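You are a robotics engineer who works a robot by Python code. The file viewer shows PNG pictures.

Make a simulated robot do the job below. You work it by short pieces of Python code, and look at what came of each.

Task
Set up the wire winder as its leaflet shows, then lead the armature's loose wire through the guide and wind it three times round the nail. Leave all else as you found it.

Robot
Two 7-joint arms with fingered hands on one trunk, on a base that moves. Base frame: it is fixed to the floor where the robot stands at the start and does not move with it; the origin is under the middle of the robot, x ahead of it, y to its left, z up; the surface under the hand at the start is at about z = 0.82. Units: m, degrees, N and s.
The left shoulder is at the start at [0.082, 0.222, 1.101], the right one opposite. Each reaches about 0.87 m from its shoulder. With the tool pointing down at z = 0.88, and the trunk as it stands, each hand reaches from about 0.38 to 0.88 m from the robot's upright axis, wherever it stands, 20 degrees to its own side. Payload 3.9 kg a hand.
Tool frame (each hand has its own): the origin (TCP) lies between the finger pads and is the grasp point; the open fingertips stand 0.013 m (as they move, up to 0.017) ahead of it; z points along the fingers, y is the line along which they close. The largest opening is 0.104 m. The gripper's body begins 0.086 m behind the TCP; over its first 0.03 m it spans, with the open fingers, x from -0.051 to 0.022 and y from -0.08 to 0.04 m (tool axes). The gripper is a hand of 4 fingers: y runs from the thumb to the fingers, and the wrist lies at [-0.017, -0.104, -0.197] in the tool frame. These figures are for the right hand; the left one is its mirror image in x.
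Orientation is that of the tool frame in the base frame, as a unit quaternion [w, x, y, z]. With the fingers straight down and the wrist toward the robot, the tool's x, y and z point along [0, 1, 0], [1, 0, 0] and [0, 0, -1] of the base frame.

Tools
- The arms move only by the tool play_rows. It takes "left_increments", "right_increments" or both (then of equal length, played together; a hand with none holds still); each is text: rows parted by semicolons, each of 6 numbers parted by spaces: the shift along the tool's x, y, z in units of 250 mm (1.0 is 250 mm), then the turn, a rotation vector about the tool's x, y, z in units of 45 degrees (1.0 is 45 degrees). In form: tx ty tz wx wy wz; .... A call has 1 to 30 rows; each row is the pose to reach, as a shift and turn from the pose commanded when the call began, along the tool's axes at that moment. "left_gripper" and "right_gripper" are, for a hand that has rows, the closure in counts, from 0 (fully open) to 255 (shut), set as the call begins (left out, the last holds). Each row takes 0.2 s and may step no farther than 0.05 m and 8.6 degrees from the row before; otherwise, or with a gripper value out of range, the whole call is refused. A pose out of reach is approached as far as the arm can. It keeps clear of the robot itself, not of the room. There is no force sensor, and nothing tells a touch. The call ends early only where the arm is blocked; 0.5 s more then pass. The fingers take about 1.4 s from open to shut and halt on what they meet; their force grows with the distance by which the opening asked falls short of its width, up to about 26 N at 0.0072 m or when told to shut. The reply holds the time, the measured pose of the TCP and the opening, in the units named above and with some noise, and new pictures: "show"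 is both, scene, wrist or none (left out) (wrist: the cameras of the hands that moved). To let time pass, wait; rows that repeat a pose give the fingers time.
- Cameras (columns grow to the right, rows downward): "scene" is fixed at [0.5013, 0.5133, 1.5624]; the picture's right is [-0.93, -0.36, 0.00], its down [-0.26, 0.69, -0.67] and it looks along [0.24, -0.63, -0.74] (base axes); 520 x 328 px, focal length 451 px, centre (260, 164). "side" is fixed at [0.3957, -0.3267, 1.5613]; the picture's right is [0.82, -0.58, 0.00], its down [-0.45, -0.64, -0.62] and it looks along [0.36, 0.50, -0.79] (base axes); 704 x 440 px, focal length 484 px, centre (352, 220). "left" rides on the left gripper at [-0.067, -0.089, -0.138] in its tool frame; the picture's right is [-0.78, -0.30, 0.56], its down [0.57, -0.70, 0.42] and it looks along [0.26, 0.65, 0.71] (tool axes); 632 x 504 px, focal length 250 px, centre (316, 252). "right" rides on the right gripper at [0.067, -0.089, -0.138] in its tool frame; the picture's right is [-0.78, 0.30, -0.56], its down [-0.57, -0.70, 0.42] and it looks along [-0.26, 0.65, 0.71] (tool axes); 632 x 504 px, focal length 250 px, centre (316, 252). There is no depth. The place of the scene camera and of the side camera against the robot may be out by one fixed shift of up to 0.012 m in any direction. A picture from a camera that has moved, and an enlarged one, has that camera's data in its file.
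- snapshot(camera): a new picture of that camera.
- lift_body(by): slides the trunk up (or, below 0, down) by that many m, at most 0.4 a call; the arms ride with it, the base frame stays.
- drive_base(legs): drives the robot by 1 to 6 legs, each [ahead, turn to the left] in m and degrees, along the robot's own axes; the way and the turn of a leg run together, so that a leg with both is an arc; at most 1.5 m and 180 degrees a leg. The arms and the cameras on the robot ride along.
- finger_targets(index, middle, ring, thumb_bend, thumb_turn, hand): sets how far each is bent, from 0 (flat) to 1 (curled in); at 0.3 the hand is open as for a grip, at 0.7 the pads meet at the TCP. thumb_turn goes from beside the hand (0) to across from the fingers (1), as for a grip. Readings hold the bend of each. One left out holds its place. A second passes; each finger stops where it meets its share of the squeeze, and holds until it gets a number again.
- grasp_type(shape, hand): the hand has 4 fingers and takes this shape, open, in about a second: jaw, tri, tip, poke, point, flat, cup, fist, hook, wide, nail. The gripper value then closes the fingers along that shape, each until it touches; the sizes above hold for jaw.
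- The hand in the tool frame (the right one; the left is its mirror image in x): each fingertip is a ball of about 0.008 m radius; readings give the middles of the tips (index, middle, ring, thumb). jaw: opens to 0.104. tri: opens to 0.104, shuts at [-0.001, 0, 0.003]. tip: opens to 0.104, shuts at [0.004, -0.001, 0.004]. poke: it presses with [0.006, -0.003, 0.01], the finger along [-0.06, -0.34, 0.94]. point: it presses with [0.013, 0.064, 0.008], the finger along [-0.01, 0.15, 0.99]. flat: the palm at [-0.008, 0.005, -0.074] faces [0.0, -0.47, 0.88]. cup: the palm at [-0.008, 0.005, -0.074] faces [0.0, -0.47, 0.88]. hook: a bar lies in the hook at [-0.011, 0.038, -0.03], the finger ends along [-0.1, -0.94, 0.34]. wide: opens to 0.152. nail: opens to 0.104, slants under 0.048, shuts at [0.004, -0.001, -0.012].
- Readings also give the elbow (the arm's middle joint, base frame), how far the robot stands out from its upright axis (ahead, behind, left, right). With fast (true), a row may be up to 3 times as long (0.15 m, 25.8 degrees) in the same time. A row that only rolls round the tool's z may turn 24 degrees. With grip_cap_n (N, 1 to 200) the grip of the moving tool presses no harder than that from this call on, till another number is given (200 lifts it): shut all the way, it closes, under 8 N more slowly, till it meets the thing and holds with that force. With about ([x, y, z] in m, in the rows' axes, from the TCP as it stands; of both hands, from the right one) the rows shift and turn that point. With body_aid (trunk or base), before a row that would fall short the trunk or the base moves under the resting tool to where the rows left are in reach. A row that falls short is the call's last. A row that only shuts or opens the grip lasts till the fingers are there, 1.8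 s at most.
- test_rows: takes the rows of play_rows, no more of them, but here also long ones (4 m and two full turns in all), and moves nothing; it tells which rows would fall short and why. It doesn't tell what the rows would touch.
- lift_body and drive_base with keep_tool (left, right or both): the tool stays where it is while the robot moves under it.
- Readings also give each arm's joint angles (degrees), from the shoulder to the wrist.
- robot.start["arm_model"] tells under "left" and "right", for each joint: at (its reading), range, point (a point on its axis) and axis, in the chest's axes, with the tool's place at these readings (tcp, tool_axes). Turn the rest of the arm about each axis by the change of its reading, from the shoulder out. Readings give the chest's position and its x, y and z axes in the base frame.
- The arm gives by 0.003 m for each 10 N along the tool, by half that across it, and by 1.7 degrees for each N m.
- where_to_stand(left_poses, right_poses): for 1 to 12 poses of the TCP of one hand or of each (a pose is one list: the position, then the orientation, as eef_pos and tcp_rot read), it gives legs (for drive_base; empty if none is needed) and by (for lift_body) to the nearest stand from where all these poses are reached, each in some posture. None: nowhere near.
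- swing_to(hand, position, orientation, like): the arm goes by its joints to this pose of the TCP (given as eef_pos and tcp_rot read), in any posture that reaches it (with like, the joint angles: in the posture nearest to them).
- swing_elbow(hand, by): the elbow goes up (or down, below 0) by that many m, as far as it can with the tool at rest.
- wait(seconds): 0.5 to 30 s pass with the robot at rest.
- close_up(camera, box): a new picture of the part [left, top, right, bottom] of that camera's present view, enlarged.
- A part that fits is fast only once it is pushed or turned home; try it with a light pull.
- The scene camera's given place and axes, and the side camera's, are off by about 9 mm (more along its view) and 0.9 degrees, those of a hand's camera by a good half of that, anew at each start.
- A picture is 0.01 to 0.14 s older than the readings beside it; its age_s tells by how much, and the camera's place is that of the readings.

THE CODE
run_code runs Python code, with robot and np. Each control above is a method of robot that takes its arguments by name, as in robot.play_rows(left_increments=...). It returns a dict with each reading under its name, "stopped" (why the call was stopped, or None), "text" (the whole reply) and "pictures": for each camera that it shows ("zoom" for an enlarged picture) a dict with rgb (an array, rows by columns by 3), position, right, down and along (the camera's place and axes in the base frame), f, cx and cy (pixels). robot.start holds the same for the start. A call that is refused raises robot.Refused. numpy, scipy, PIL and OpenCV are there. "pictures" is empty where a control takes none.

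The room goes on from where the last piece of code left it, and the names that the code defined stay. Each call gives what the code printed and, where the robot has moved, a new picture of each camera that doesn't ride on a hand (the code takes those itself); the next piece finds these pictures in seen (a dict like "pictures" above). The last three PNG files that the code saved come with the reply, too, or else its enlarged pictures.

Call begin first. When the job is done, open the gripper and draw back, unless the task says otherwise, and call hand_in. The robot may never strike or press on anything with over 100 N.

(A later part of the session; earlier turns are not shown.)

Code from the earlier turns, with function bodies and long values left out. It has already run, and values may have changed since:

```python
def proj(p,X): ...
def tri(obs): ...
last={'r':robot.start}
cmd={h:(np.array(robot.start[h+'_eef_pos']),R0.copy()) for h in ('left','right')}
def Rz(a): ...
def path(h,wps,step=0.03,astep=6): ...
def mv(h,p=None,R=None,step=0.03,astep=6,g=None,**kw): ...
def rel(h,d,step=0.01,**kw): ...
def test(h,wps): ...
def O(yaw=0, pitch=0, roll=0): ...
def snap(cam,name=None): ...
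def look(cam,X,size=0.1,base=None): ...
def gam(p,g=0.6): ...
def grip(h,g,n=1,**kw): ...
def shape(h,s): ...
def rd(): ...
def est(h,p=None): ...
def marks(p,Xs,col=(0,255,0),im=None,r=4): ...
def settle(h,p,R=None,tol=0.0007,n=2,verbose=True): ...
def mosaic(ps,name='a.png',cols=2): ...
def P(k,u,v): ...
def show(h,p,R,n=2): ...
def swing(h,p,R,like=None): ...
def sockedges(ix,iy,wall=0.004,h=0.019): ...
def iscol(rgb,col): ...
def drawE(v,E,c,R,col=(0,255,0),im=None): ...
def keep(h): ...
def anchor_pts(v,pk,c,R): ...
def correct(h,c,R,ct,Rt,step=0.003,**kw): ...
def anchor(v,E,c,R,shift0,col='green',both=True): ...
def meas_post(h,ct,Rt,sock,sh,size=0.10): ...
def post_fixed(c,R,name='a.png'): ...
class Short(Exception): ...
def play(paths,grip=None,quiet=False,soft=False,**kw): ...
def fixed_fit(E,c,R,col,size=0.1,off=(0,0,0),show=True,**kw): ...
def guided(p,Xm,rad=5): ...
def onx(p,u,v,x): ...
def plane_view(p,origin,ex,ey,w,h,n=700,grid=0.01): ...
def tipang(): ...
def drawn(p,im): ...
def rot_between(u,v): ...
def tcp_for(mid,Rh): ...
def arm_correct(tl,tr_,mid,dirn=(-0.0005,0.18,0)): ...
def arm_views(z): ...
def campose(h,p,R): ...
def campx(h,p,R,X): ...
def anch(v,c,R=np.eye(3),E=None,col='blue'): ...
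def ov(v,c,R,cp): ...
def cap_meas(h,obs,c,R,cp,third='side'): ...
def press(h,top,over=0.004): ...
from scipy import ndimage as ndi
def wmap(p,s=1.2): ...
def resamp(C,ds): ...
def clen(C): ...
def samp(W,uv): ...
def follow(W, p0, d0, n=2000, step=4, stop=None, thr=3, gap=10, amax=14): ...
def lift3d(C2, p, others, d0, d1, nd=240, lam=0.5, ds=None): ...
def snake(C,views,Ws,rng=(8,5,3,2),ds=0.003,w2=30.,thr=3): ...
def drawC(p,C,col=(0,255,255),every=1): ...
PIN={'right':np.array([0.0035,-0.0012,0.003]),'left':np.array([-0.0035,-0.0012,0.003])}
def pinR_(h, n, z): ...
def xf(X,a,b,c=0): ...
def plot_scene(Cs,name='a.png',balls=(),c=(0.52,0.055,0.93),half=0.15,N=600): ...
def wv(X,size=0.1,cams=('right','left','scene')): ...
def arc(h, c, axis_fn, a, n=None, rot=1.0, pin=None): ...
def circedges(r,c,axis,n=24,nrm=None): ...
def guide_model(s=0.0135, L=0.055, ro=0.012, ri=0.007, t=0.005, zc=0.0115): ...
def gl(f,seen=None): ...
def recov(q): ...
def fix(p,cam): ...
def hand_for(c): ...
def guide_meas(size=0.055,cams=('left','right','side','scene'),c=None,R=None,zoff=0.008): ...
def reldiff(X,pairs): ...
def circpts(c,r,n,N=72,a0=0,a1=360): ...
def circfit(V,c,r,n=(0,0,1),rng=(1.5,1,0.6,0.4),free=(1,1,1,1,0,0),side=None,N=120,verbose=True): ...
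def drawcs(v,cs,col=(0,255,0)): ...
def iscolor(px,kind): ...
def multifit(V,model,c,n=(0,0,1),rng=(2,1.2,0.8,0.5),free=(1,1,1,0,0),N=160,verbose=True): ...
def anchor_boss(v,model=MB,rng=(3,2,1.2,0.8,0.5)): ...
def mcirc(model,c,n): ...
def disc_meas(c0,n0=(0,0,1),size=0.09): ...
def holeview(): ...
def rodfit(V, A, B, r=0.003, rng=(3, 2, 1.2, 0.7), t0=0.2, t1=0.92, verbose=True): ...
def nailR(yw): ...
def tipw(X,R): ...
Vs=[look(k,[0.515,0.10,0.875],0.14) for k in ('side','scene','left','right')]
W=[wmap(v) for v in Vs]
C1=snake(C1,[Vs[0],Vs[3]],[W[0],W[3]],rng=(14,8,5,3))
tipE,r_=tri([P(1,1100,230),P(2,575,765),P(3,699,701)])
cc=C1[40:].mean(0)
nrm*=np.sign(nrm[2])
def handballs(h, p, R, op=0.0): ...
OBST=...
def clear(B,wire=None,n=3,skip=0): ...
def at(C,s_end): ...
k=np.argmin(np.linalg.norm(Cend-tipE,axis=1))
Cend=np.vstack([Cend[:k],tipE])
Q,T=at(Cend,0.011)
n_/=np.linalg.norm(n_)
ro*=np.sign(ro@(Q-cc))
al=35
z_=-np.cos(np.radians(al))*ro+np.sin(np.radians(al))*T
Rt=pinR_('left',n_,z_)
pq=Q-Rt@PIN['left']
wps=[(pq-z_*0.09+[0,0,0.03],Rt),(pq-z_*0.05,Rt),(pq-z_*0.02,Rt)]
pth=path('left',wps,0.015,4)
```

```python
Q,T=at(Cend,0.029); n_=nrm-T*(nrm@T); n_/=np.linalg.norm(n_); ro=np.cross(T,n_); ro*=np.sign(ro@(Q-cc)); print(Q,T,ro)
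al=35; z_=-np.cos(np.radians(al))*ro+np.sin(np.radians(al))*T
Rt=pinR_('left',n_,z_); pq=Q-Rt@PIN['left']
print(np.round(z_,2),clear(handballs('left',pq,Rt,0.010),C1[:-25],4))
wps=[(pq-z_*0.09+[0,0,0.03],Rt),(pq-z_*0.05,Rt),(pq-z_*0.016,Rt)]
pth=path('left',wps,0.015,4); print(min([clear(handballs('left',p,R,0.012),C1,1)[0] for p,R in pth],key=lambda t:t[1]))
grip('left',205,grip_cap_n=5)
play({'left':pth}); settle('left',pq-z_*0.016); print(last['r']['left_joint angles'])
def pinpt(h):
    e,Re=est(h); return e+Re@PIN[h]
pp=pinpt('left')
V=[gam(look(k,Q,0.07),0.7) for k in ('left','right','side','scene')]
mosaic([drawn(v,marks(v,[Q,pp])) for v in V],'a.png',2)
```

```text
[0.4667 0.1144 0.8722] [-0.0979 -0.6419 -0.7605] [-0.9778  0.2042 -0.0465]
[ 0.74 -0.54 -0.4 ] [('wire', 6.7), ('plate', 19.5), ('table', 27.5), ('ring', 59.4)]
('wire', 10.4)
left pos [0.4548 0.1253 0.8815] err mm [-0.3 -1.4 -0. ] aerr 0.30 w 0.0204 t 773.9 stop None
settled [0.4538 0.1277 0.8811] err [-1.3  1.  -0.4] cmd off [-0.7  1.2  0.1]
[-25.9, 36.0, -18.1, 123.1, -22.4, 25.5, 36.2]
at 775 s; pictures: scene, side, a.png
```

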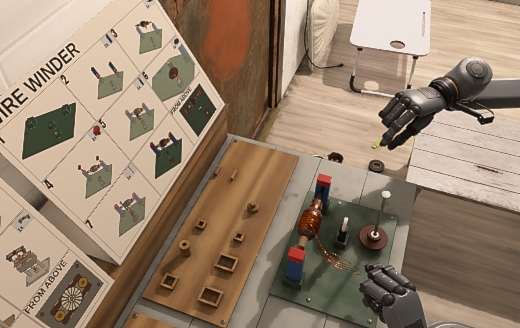

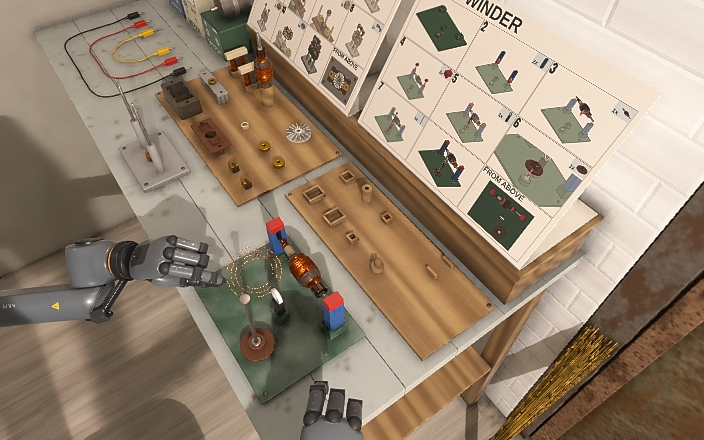

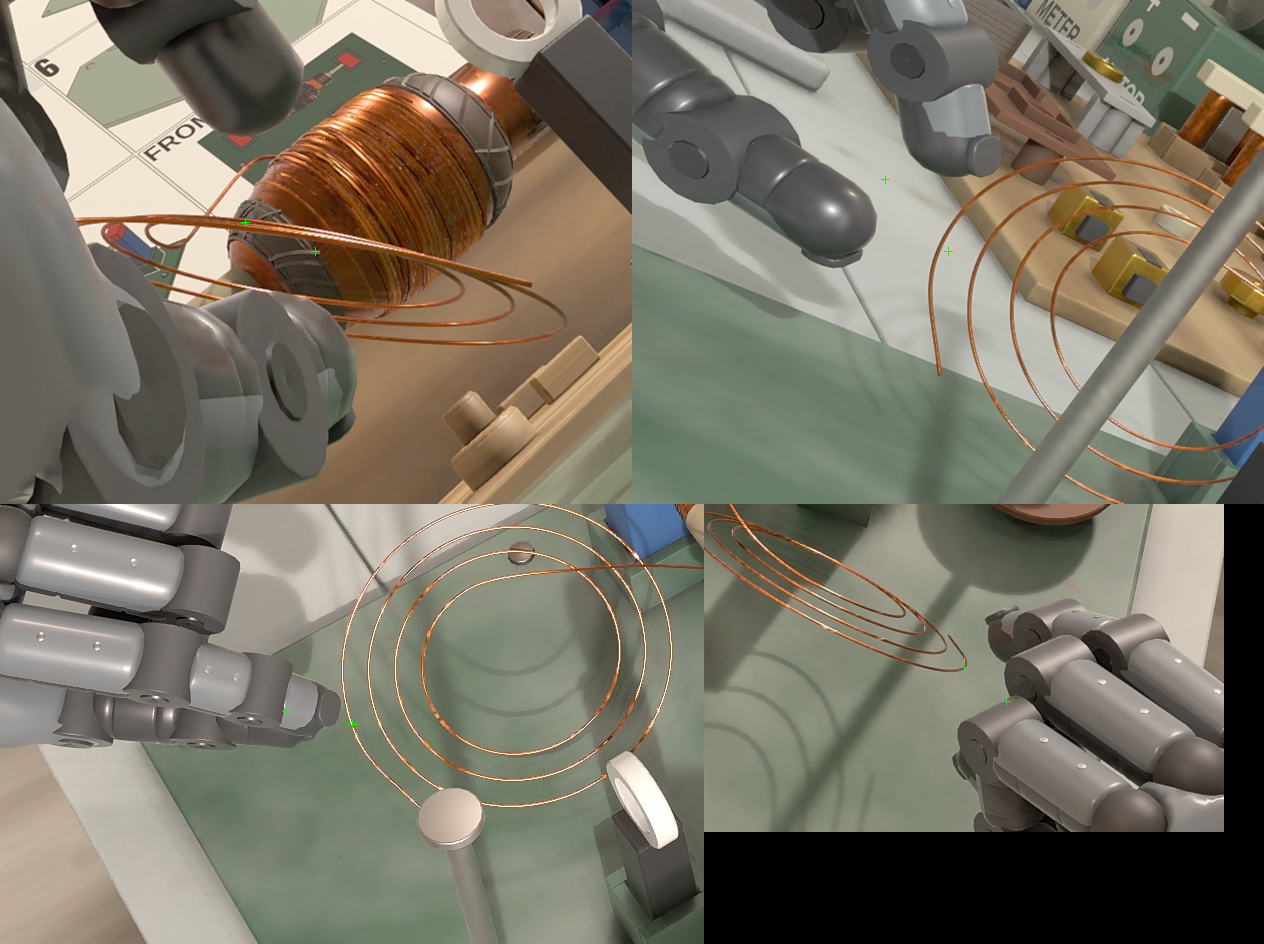

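```python
rel('left',z_*0.016,step=0.004); settle('left',pq,n=1); pp=pinpt('left')
V0=[gam(look(k,Q,0.07),0.7) for k in ('left','right','side')]
grip('left',232,grip_cap_n=5); grip('left',255,grip_cap_n=5); rd(); print(last['r']['left_fingertips'])
V=[gam(look(k,Q,0.07),0.7) for k in ('left','right','side')]
mosaic([drawn(v,marks(v,[pp])) for v in V0+V],'a.png',3)
```

```text
left pos [0.4658 0.1187 0.8752] err mm [-0.5 -0.7 -0. ] aerr 0.18 w 0.0204 t 776.0 stop None
settled [0.4665 0.1175 0.8749] err [-0.4 -0.6 -0.2] cmd off [-0.1  0.1  0.4]
[[-0.0072, 0.0019, 0.0043], [0.0107, -0.0029, -0.0514], [0.0299, -0.0072, -0.0588], [0.0011, -0.0048, 0.0029]]
at 779 s; pictures: scene, side, a.png
```

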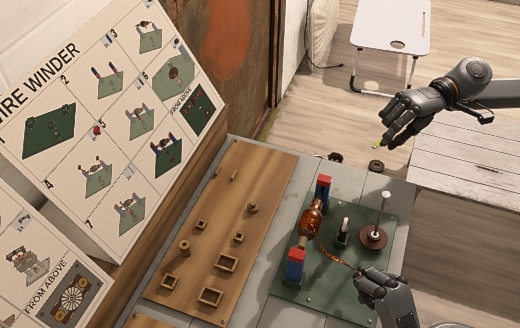

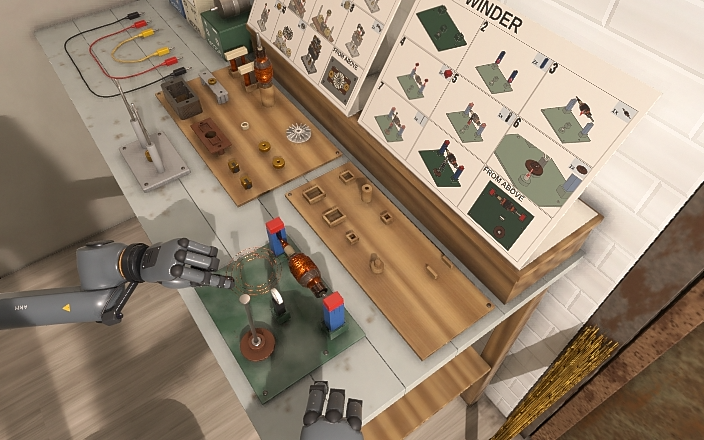

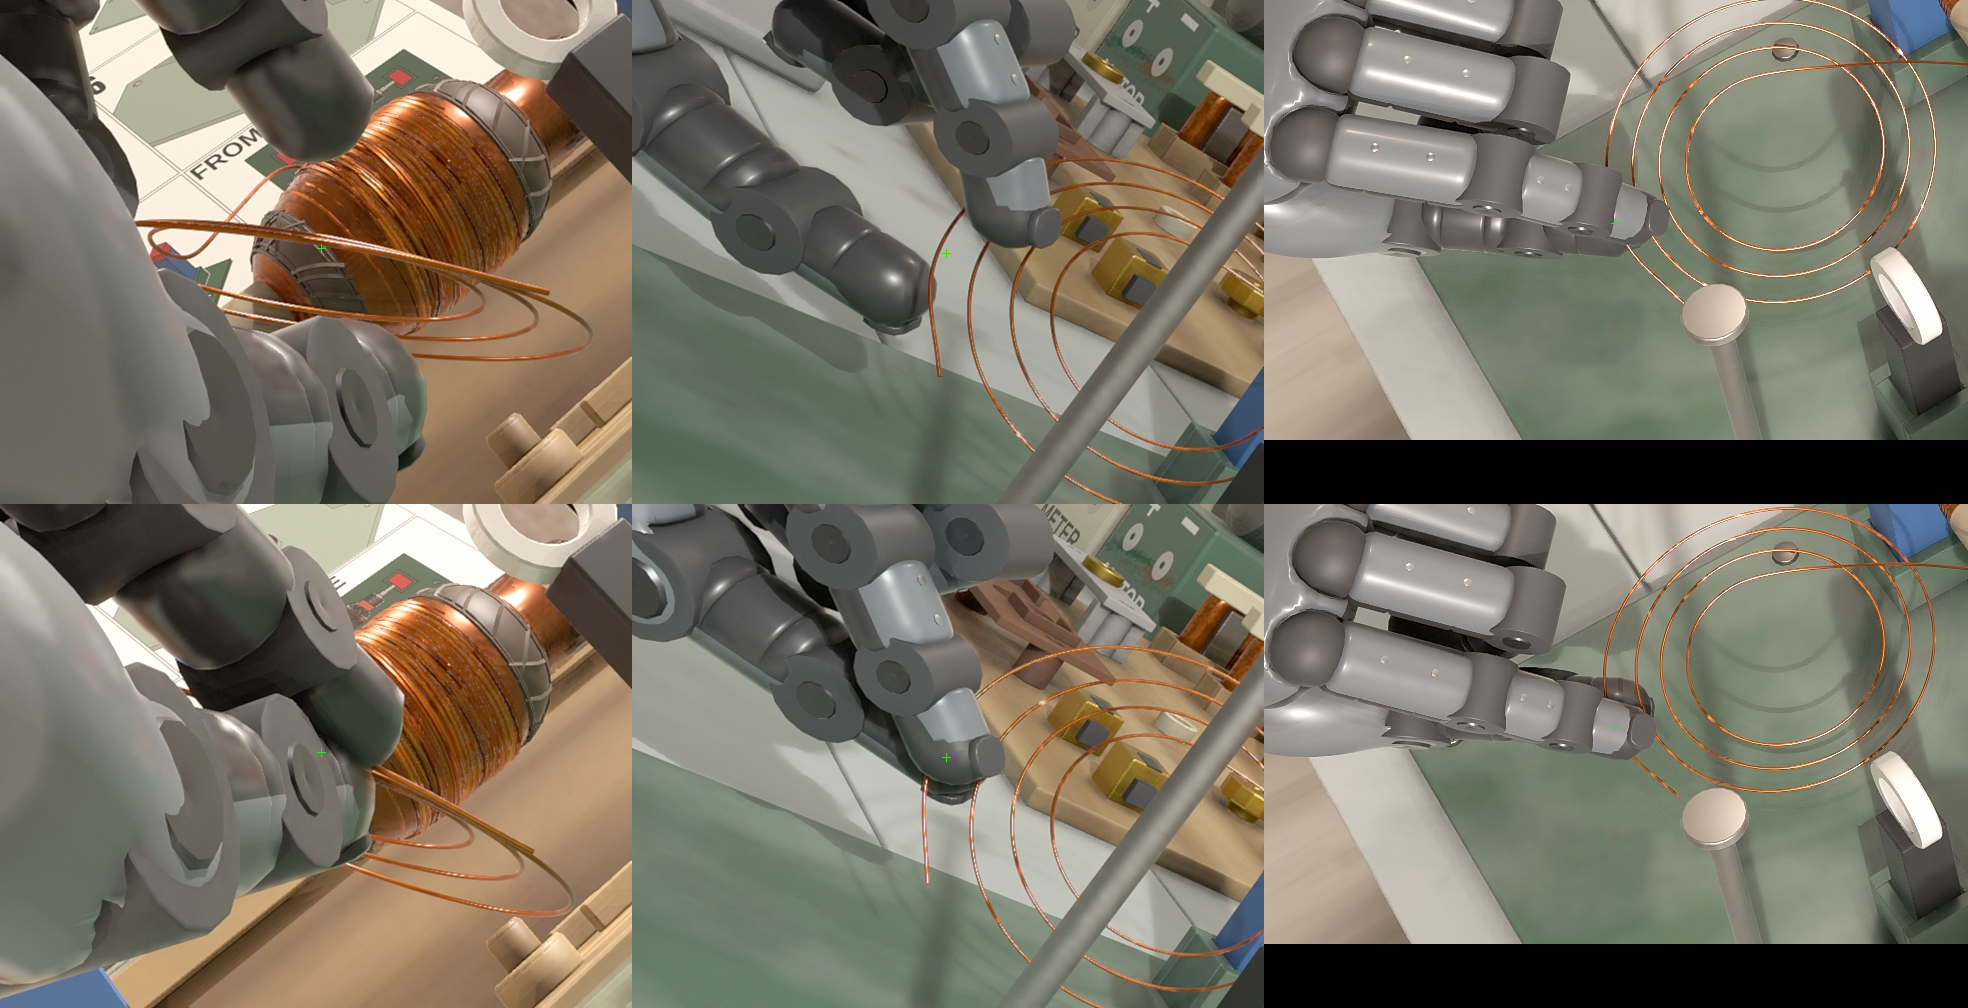

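```python
rel('left',[-0.018,0.036,0.004],step=0.005)
def four(X,size=0.2,cams=('side','scene','left','right'),g=0.8,name='a.png'):
    V=[gam(look(k,X,size),g) for k in cams]; mosaic(V,name,2 if len(V)==4 else 3); return V
V=four([0.495,0.12,0.875],0.18); print(last['r']['left_fingertips'])
```

```text
left pos [0.4492 0.1541 0.8808] err mm [ 0.4 -0.1  1.2] aerr 0.18 w 0.0 t 781.6 stop None
[[-0.0072, 0.0019, 0.0043], [0.0114, -0.0029, -0.0566], [0.0299, -0.005, -0.0627], [0.0011, -0.0048, 0.0029]]
at 782 s; pictures: scene, side, a.png
```

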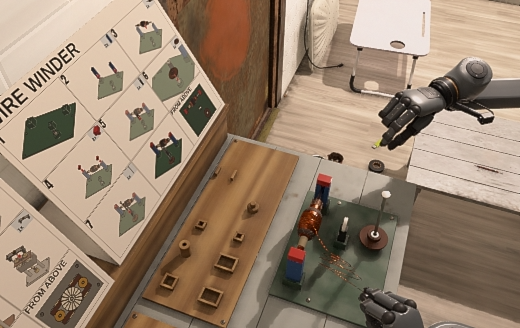

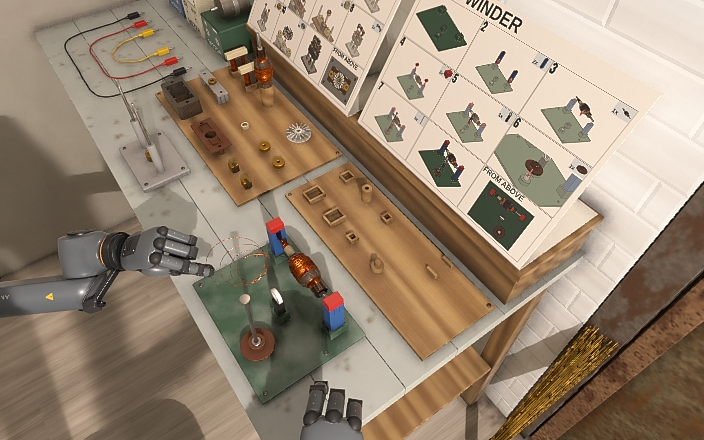

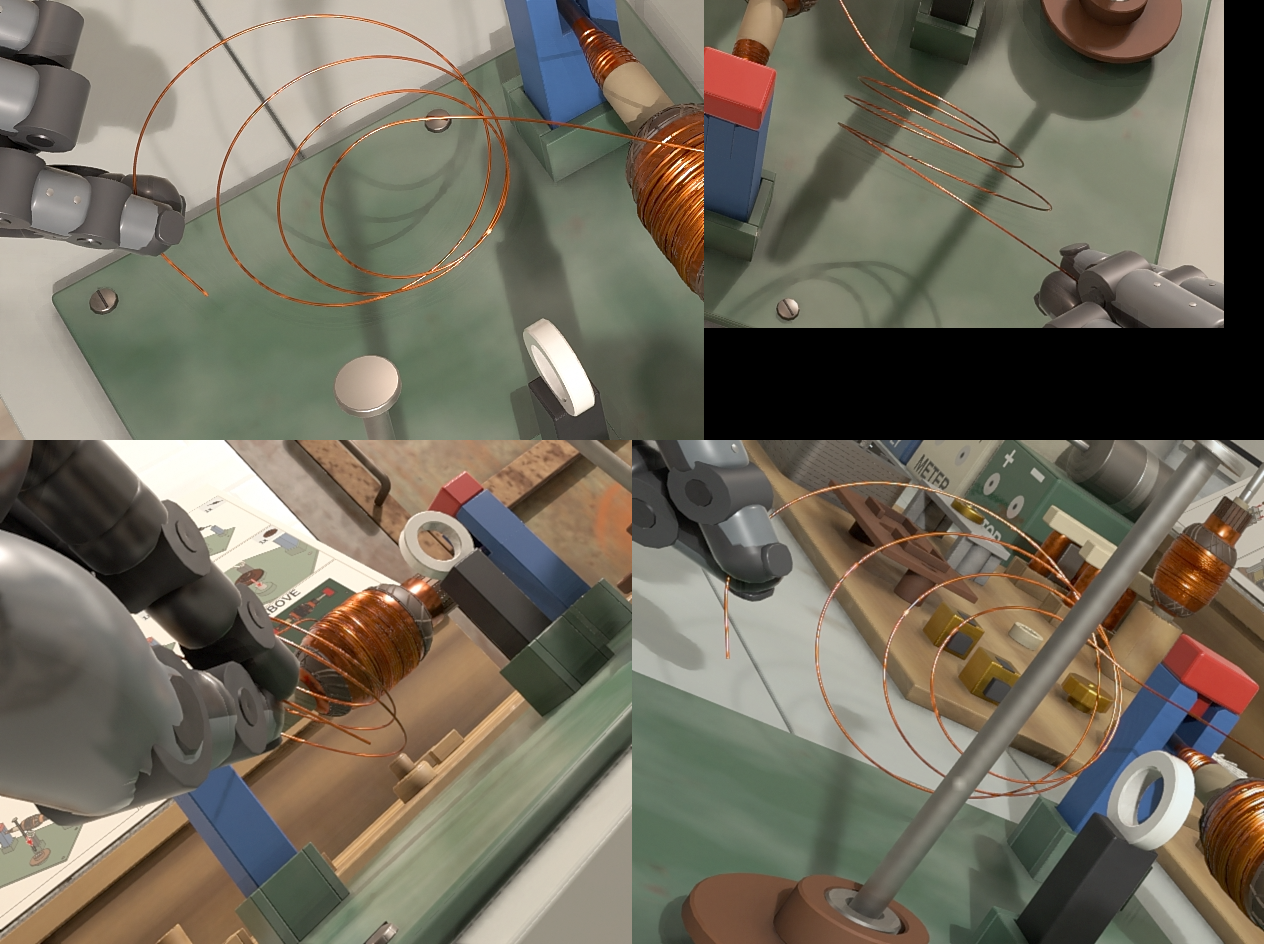

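```python
p0,R0_=cmd['left']
wps=[(p0+[-0.04,0.11,0.03],Rz(-10)@R0_)]
test('left',wps+[(p0+[-0.10,0.25,0.07],Rz(-25)@R0_)])
play({'left':path('left',wps,0.008)}); print(last['r']['left_joint angles'],last['r']['left_fingertips'])
V=four([0.48,0.17,0.885],0.30)
```

```text
every row is in reach
left fingertips at the last pose, as now bent (base frame): [[0.344, 0.397, 0.948], [0.333, 0.455, 0.971], [0.347, 0.469, 0.976], [0.351, 0.404, 0.944]]
left pos [0.4099 0.2644 0.9088] err mm [ 1.1  0.2 -0.8] aerr 0.33 w 0.0 t 785.2 stop None
[-36.2, 51.5, 3.3, 115.8, -12.6, 53.1, 47.8] [[-0.0072, 0.0019, 0.0043], [0.0114, -0.0029, -0.0566], [0.0299, -0.005, -0.0627], [0.0018, -0.0053, 0.0029]]
at 785 s; pictures: scene, side, a.png
```

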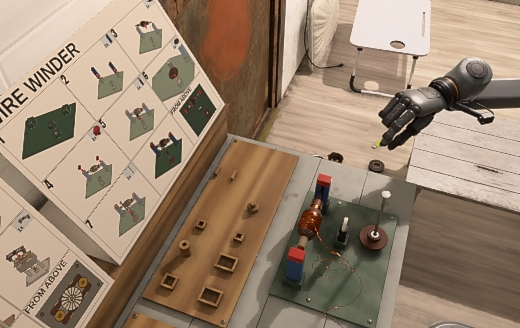

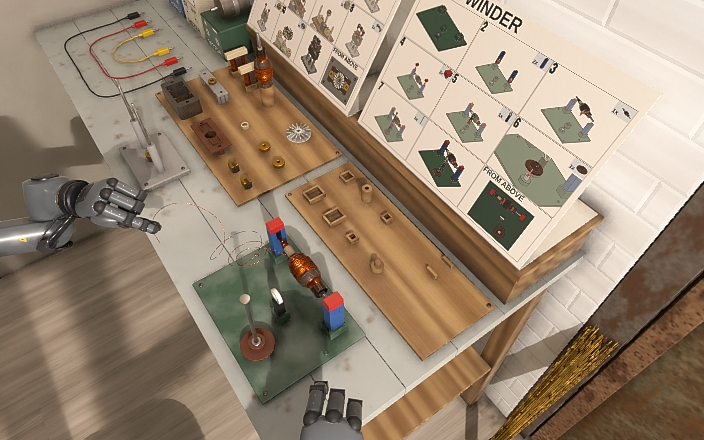

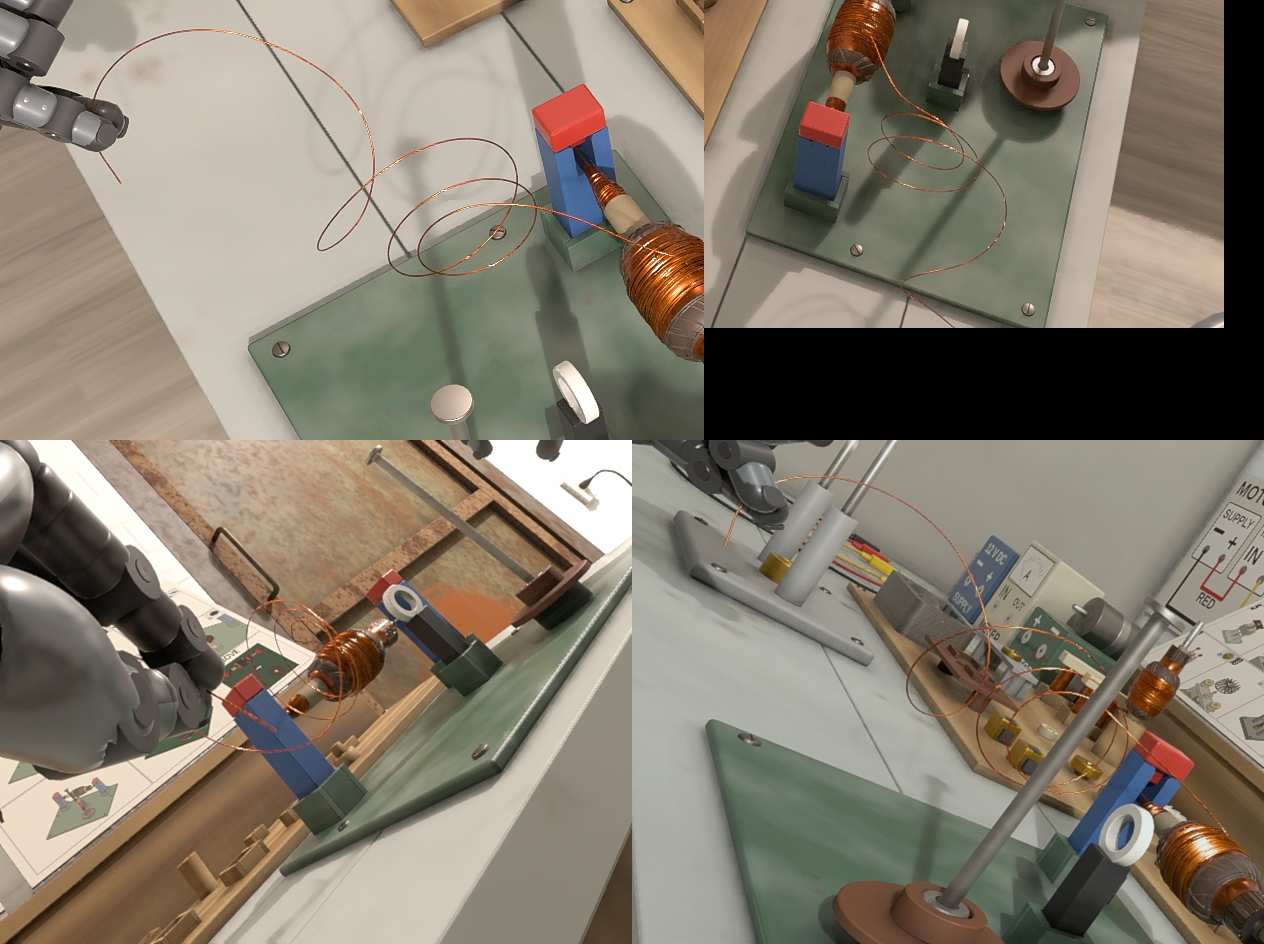

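```python
wps=[(np.array([0.315,0.42,0.945]),Rz(-20)@R0_)]
pth=path('left',wps,0.008); print(min([clear(handballs('left',p,R),None,1)[0] for p,R in pth],key=lambda t:t[1]))
test('left',wps)
play({'left':pth}); print(last['r']['left_joint angles'],last['r']['left_fingertips'])
V=four([0.43,0.25,0.91],0.55)
```

```text
('lever', 53.9)
every row is in reach
left fingertips at the last pose, as now bent (base frame): [[0.311, 0.413, 0.944], [0.295, 0.469, 0.967], [0.308, 0.484, 0.971], [0.318, 0.421, 0.94]]
left pos [0.3167 0.4205 0.9452] err mm [1.7 0.5 0.2] aerr 0.24 w 0.0 t 790.4 stop None
[-46.5, 60.5, 20.9, 95.0, -5.5, 89.4, 55.4] [[-0.0072, 0.0019, 0.0043], [0.0114, -0.0029, -0.0566], [0.0299, -0.005, -0.0627], [0.0018, -0.0053, 0.0029]]
at 790 s; pictures: scene, side, a.png
```

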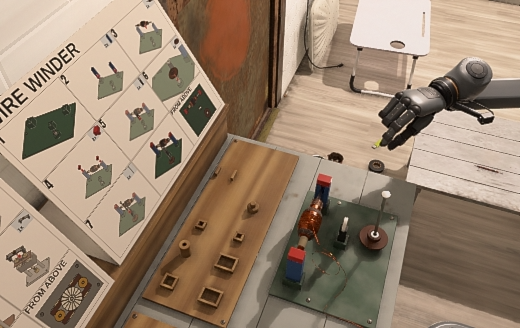

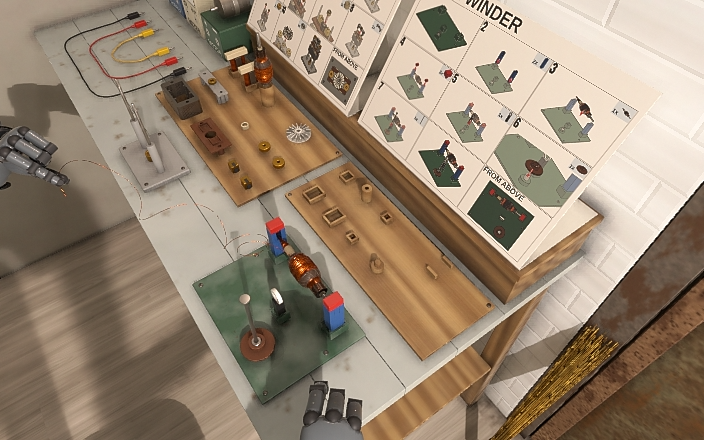

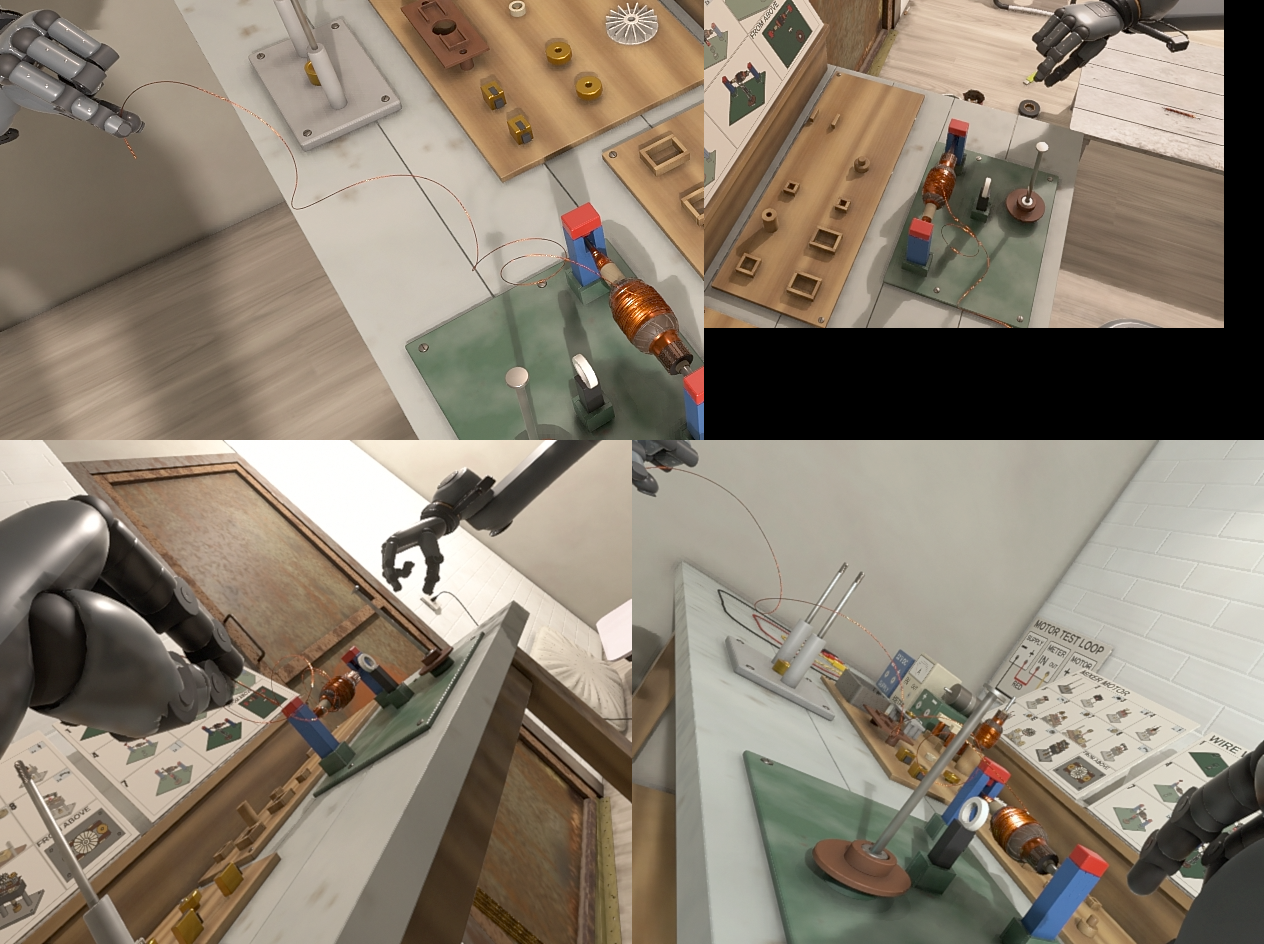

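```python
R1_=cmd['left'][1]
wps=[(np.array([0.30,0.46,1.10]),Rz(-20)@R0_)]
test('left',wps)
play({'left':path('left',wps,0.008)}); print(last['r']['left_joint angles'],last['r']['left_fingertips'])
a=gam(snap('side'),0.8); b=gam(look('right',[0.43,0.25,1.0],0.6),0.8)
wps=[(np.array([0.40,0.37,1.10]),Rz(-15)@R0_),(np.array([0.48,0.27,1.06]),Rz(-10)@R0_)]
play({'left':path('left',wps,0.01)}); print(last['r']['left_joint angles'],last['r']['left_fingertips'])
mosaic([a,b],'b.png',2)
V=four([0.48,0.2,0.96],0.42)
```

```text
every row is in reach
left fingertips at the last pose, as now bent (base frame): [[0.296, 0.453, 1.099], [0.28, 0.509, 1.122], [0.293, 0.524, 1.126], [0.303, 0.461, 1.095]]
left pos [0.2989 0.4611 1.0998] err mm [-1.1  1.1 -0.2] aerr 0.24 w 0.0 t 795.0 stop None
[-48.7, 61.4, 45.9, 96.4, -1.6, 90.3, 78.7] [[-0.0072, 0.0019, 0.0043], [0.0114, -0.0029, -0.0566], [0.0299, -0.005, -0.0627], [0.0018, -0.0053, 0.0029]]
left pos [0.4795 0.2706 1.0595] err mm [-0.5  0.6 -0.5] aerr 0.12 w 0.0 t 801.0 stop None
[-24.6, 66.6, 13.5, 118.7, -3.1, 40.9, 63.3] [[-0.0072, 0.0019, 0.0043], [0.0114, -0.0029, -0.0566], [0.0299, -0.005, -0.0627], [0.0018, -0.0053, 0.0029]]
at 801 s; pictures: scene, side, b.png, a.png
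```

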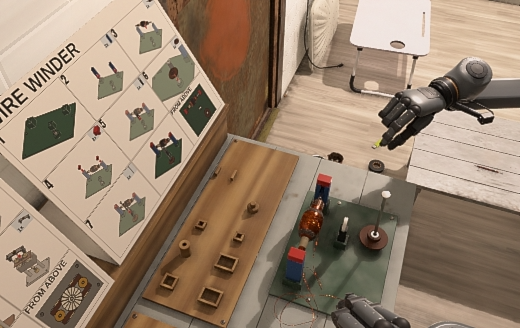

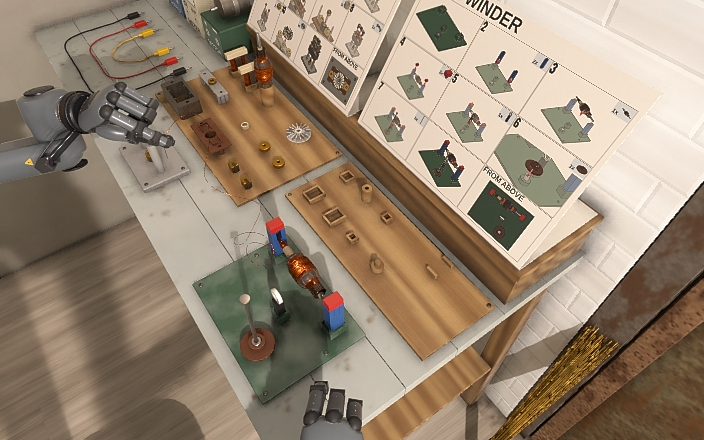

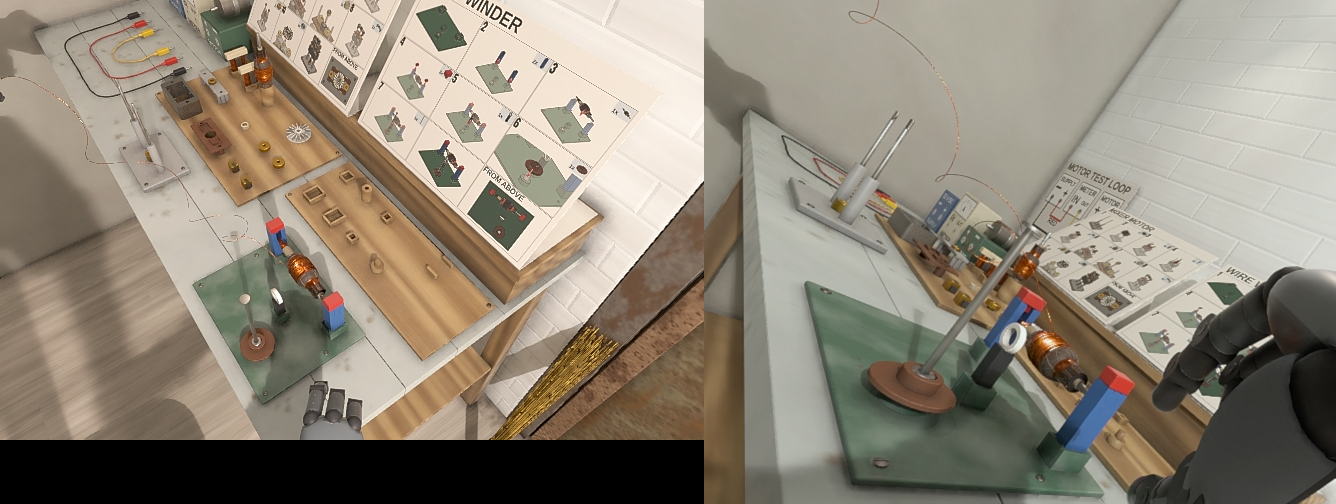

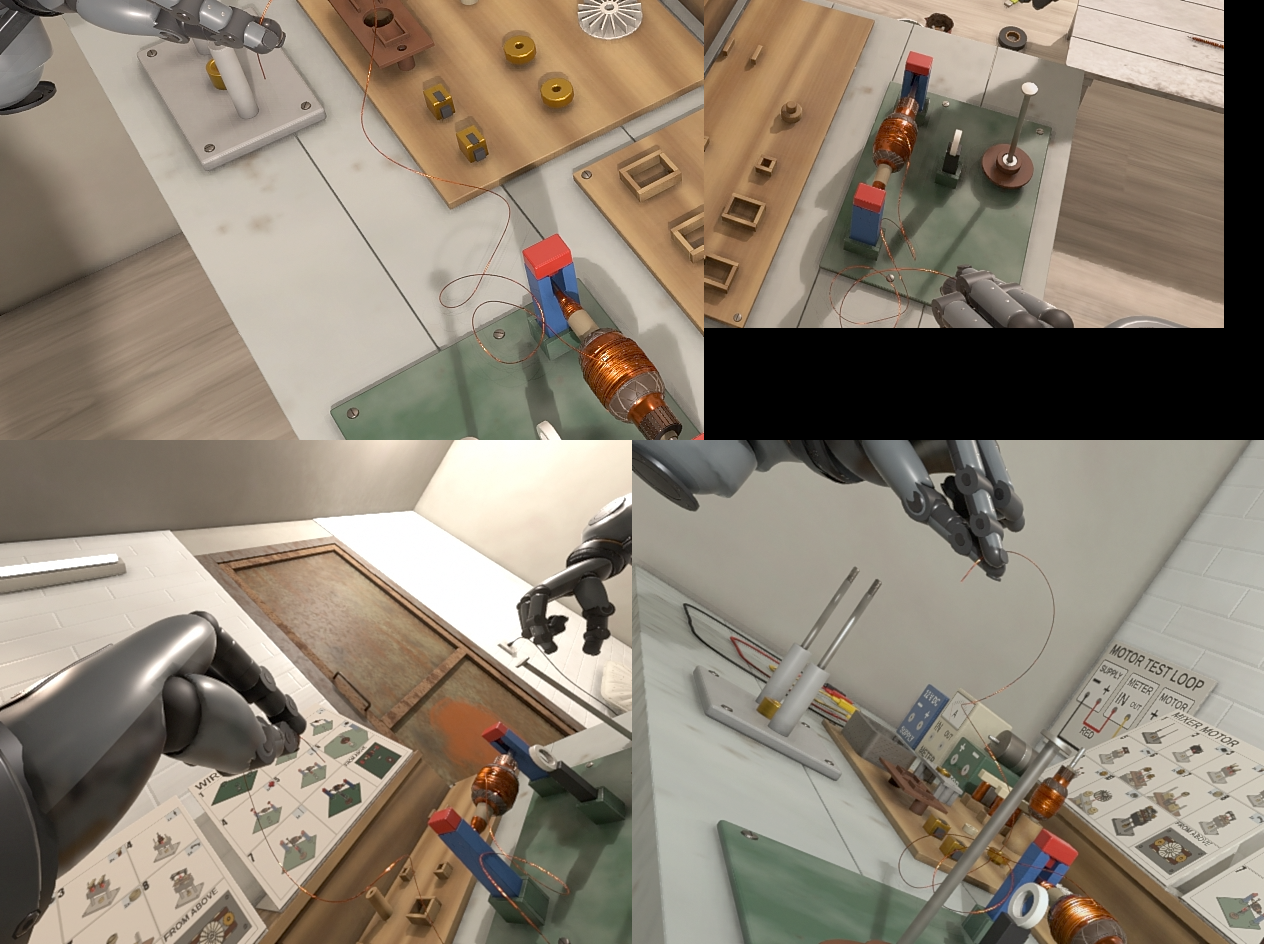

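```python
def wmap2(p,s=1.0):
    im=ndi.gaussian_filter(p['rgb'].astype(np.float32),(s*0.7,s*0.7,0))
    c=(im[...,0]-im[...,1])/(im[...,0]+im[...,1]+30)*200+(im[...,0]-im[...,2])/(im[...,0]+im[...,2]+30)*40
    r=c-ndi.grey_opening(c,size=(7,7))
    # keep only line-like responses
    g=ndi.gaussian_filter(r,1.0); hxx=ndi.gaussian_filter(r,1.3,order=(0,2)); hyy=ndi.gaussian_filter(r,1.3,order=(2,0)); hxy=ndi.gaussian_filter(r,1.3,order=(1,1))
    t=np.sqrt((hxx-hyy)**2+4*hxy**2); l1=-(hxx+hyy-t)/2; l2=-(hxx+hyy+t)/2
    return np.clip(l1-np.abs(l2),0,None)*5, 0.5*np.arctan2(2*hxy,hxx-hyy)
def prep(V,tol=0.0012):
    out=[]
    for v in V:
        m,a=wmap2(v); s=np.clip(m/4,0,1); out.append((v,m,s,a))
    return out
def follow3(PV,X0,T0,L,ds=0.005,beam=150,kmax=28,tol=0.0018,pen=0.0016,stop=None):
    maps=[]
    for v,m,s,a in PV:
        # distance-like score, one map per orientation bin
        ms=[]
        pxs=v['f']/max(0.12,np.linalg.norm(np.array([0.5,0.12,0.92])-v['position']))*tol
        for b in range(8):
            th=b*np.pi/8; ok=(s>0.45)&(np.abs(np.cos(a-th))>0.9)&(m>=ndi.maximum_filter(m,3)*0.7)
            ms.append(np.exp(-0.5*(ndi.distance_transform_edt(~ok)/max(pxs,1.2))**2).astype(np.float32))
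        maps.append((v,np.array(ms)))
    offs=[(0,0)]+[(k,ph) for k,n in ((5,6),(11,10),(19,12),(kmax,12),(42,12)) for ph in np.arange(n)*2*np.pi/n]
    ka=np.radians([o[0] for o in offs]); ph=np.array([o[1] for o in offs])
    T0=np.array(T0,float)/np.linalg.norm(T0); Xs=np.array([X0],float); Ts=T0[None]; Ks=np.zeros((1,3)); S=np.zeros(1); hist=[]
    for i in range(int(L/ds)):
        u=np.cross(Ts,[0.31,0.57,0.76]); u/=np.linalg.norm(u,axis=1)[:,None]; w=np.cross(Ts,u)
        Tn=np.cos(ka)[None,:,None]*Ts[:,None]+np.sin(ka)[None,:,None]*(np.cos(ph)[None,:,None]*u[:,None]+np.sin(ph)[None,:,None]*w[:,None])
        Xn=Xs[:,None]+ds*Tn; sc=[]
        for v,ms in maps:
            U=proj(v,Xn); D=proj(v,Xn+Tn*0.001)-U; b=np.round(np.arctan2(D[...,1],D[...,0])%np.pi/(np.pi/8)).astype(int)%8
            H_,W_=ms.shape[1:]; ins=(U[...,0]>0)&(U[...,0]<W_)&(U[...,1]>0)&(U[...,1]<H_)&(((Xn-v['position'])@v['along'])>0.03)
            sc.append(np.where(ins,ms[b,np.clip(U[...,1].astype(int),0,H_-1),np.clip(U[...,0].astype(int),0,W_-1)],0.15))
        sc=np.sort(np.array(sc),0)[::-1]; wts=np.array([0.8,1.2,0.8,0.5,0.5,0.5])[:len(sc)]; sc=np.tensordot(wts,sc,1)
        Kn=Tn-Ts[:,None]; sc=sc-pen*np.degrees(np.linalg.norm(Kn-0.6*Ks[:,None],axis=2))**2-(Xn[...,2]<0.816)*(Xn[...,0]>0.4)*2
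        tot=(S[:,None]+sc).ravel(); o=np.argsort(-tot)[:beam*8]; Xf=Xn.reshape(-1,3)[o]
        key=np.round(Xf/0.0012).astype(int); _,ix=np.unique(key,axis=0,return_index=True); o=o[np.sort(ix)][:beam]
        par_=o//len(offs); Ks=0.5*Ks[par_]+0.5*Kn.reshape(-1,3)[o]; Xs=Xn.reshape(-1,3)[o]; Ts=Tn.reshape(-1,3)[o]; S=tot[o]; hist.append((Xs,par_,sc.ravel()[o]))
        if stop is not None and np.linalg.norm(Xs[0]-stop)<0.008: break
    j=0; C=[]; q=[]
    for Xs,par_,sc in hist[::-1]: C.append(Xs[j]); q.append(sc[j]); j=par_[j]
    return np.vstack([X0,C[::-1]]),np.array(q[::-1])
V=[look('side',[0.50,0.20,0.98],0.46),look('scene',[0.53,0.15,0.92],0.36),look('left',[0.54,0.2,0.93],0.3),look('right',[0.52,0.22,0.96],0.36)]
PV=prep(V)
mosaic([np.dstack([(s*255).astype(np.uint8)]*3) for v,m,s,a in PV],'b.png',2)
pp=pinpt('left'); Cq,q=follow3(PV,pp,-(Rz(-10)@T),0.80,stop=np.array([0.565,0.056,0.903]))
print(clen(Cq),np.round(q[::6],1)); print(np.round(Cq[::8],3))
mosaic([drawC(v,Cq) for v in V],'a.png',2)
```

```text
0.7999999999999995 [0.3 2.7 2.6 3.  3.  2.7 2.6 3.  2.7 2.4 2.4 3.1 2.3 2.8 2.8 2.6 2.3 3.2 3.3 2.8 3.1 3.2 2.8 2.3 3.2 3.1 2.9]
[[0.48  0.267 1.057]
 [0.509 0.278 1.077]
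 [0.543 0.287 1.062]
 [0.554 0.297 1.025]
 [0.545 0.3   0.987]
 [0.524 0.282 0.961]
 [0.521 0.246 0.951]
 [0.545 0.22  0.935]
 [0.574 0.215 0.909]
 [0.585 0.223 0.872]
 [0.57  0.227 0.836]
 [0.537 0.212 0.823]
 [0.515 0.202 0.85 ]
 [0.532 0.186 0.88 ]
 [0.558 0.156 0.885]
 [0.554 0.128 0.862]
 [0.527 0.139 0.842]
 [0.523 0.161 0.872]
 [0.546 0.138 0.891]
 [0.552 0.101 0.904]
 [0.559 0.063 0.909]]
at 801 s; pictures: b.png, a.png
```

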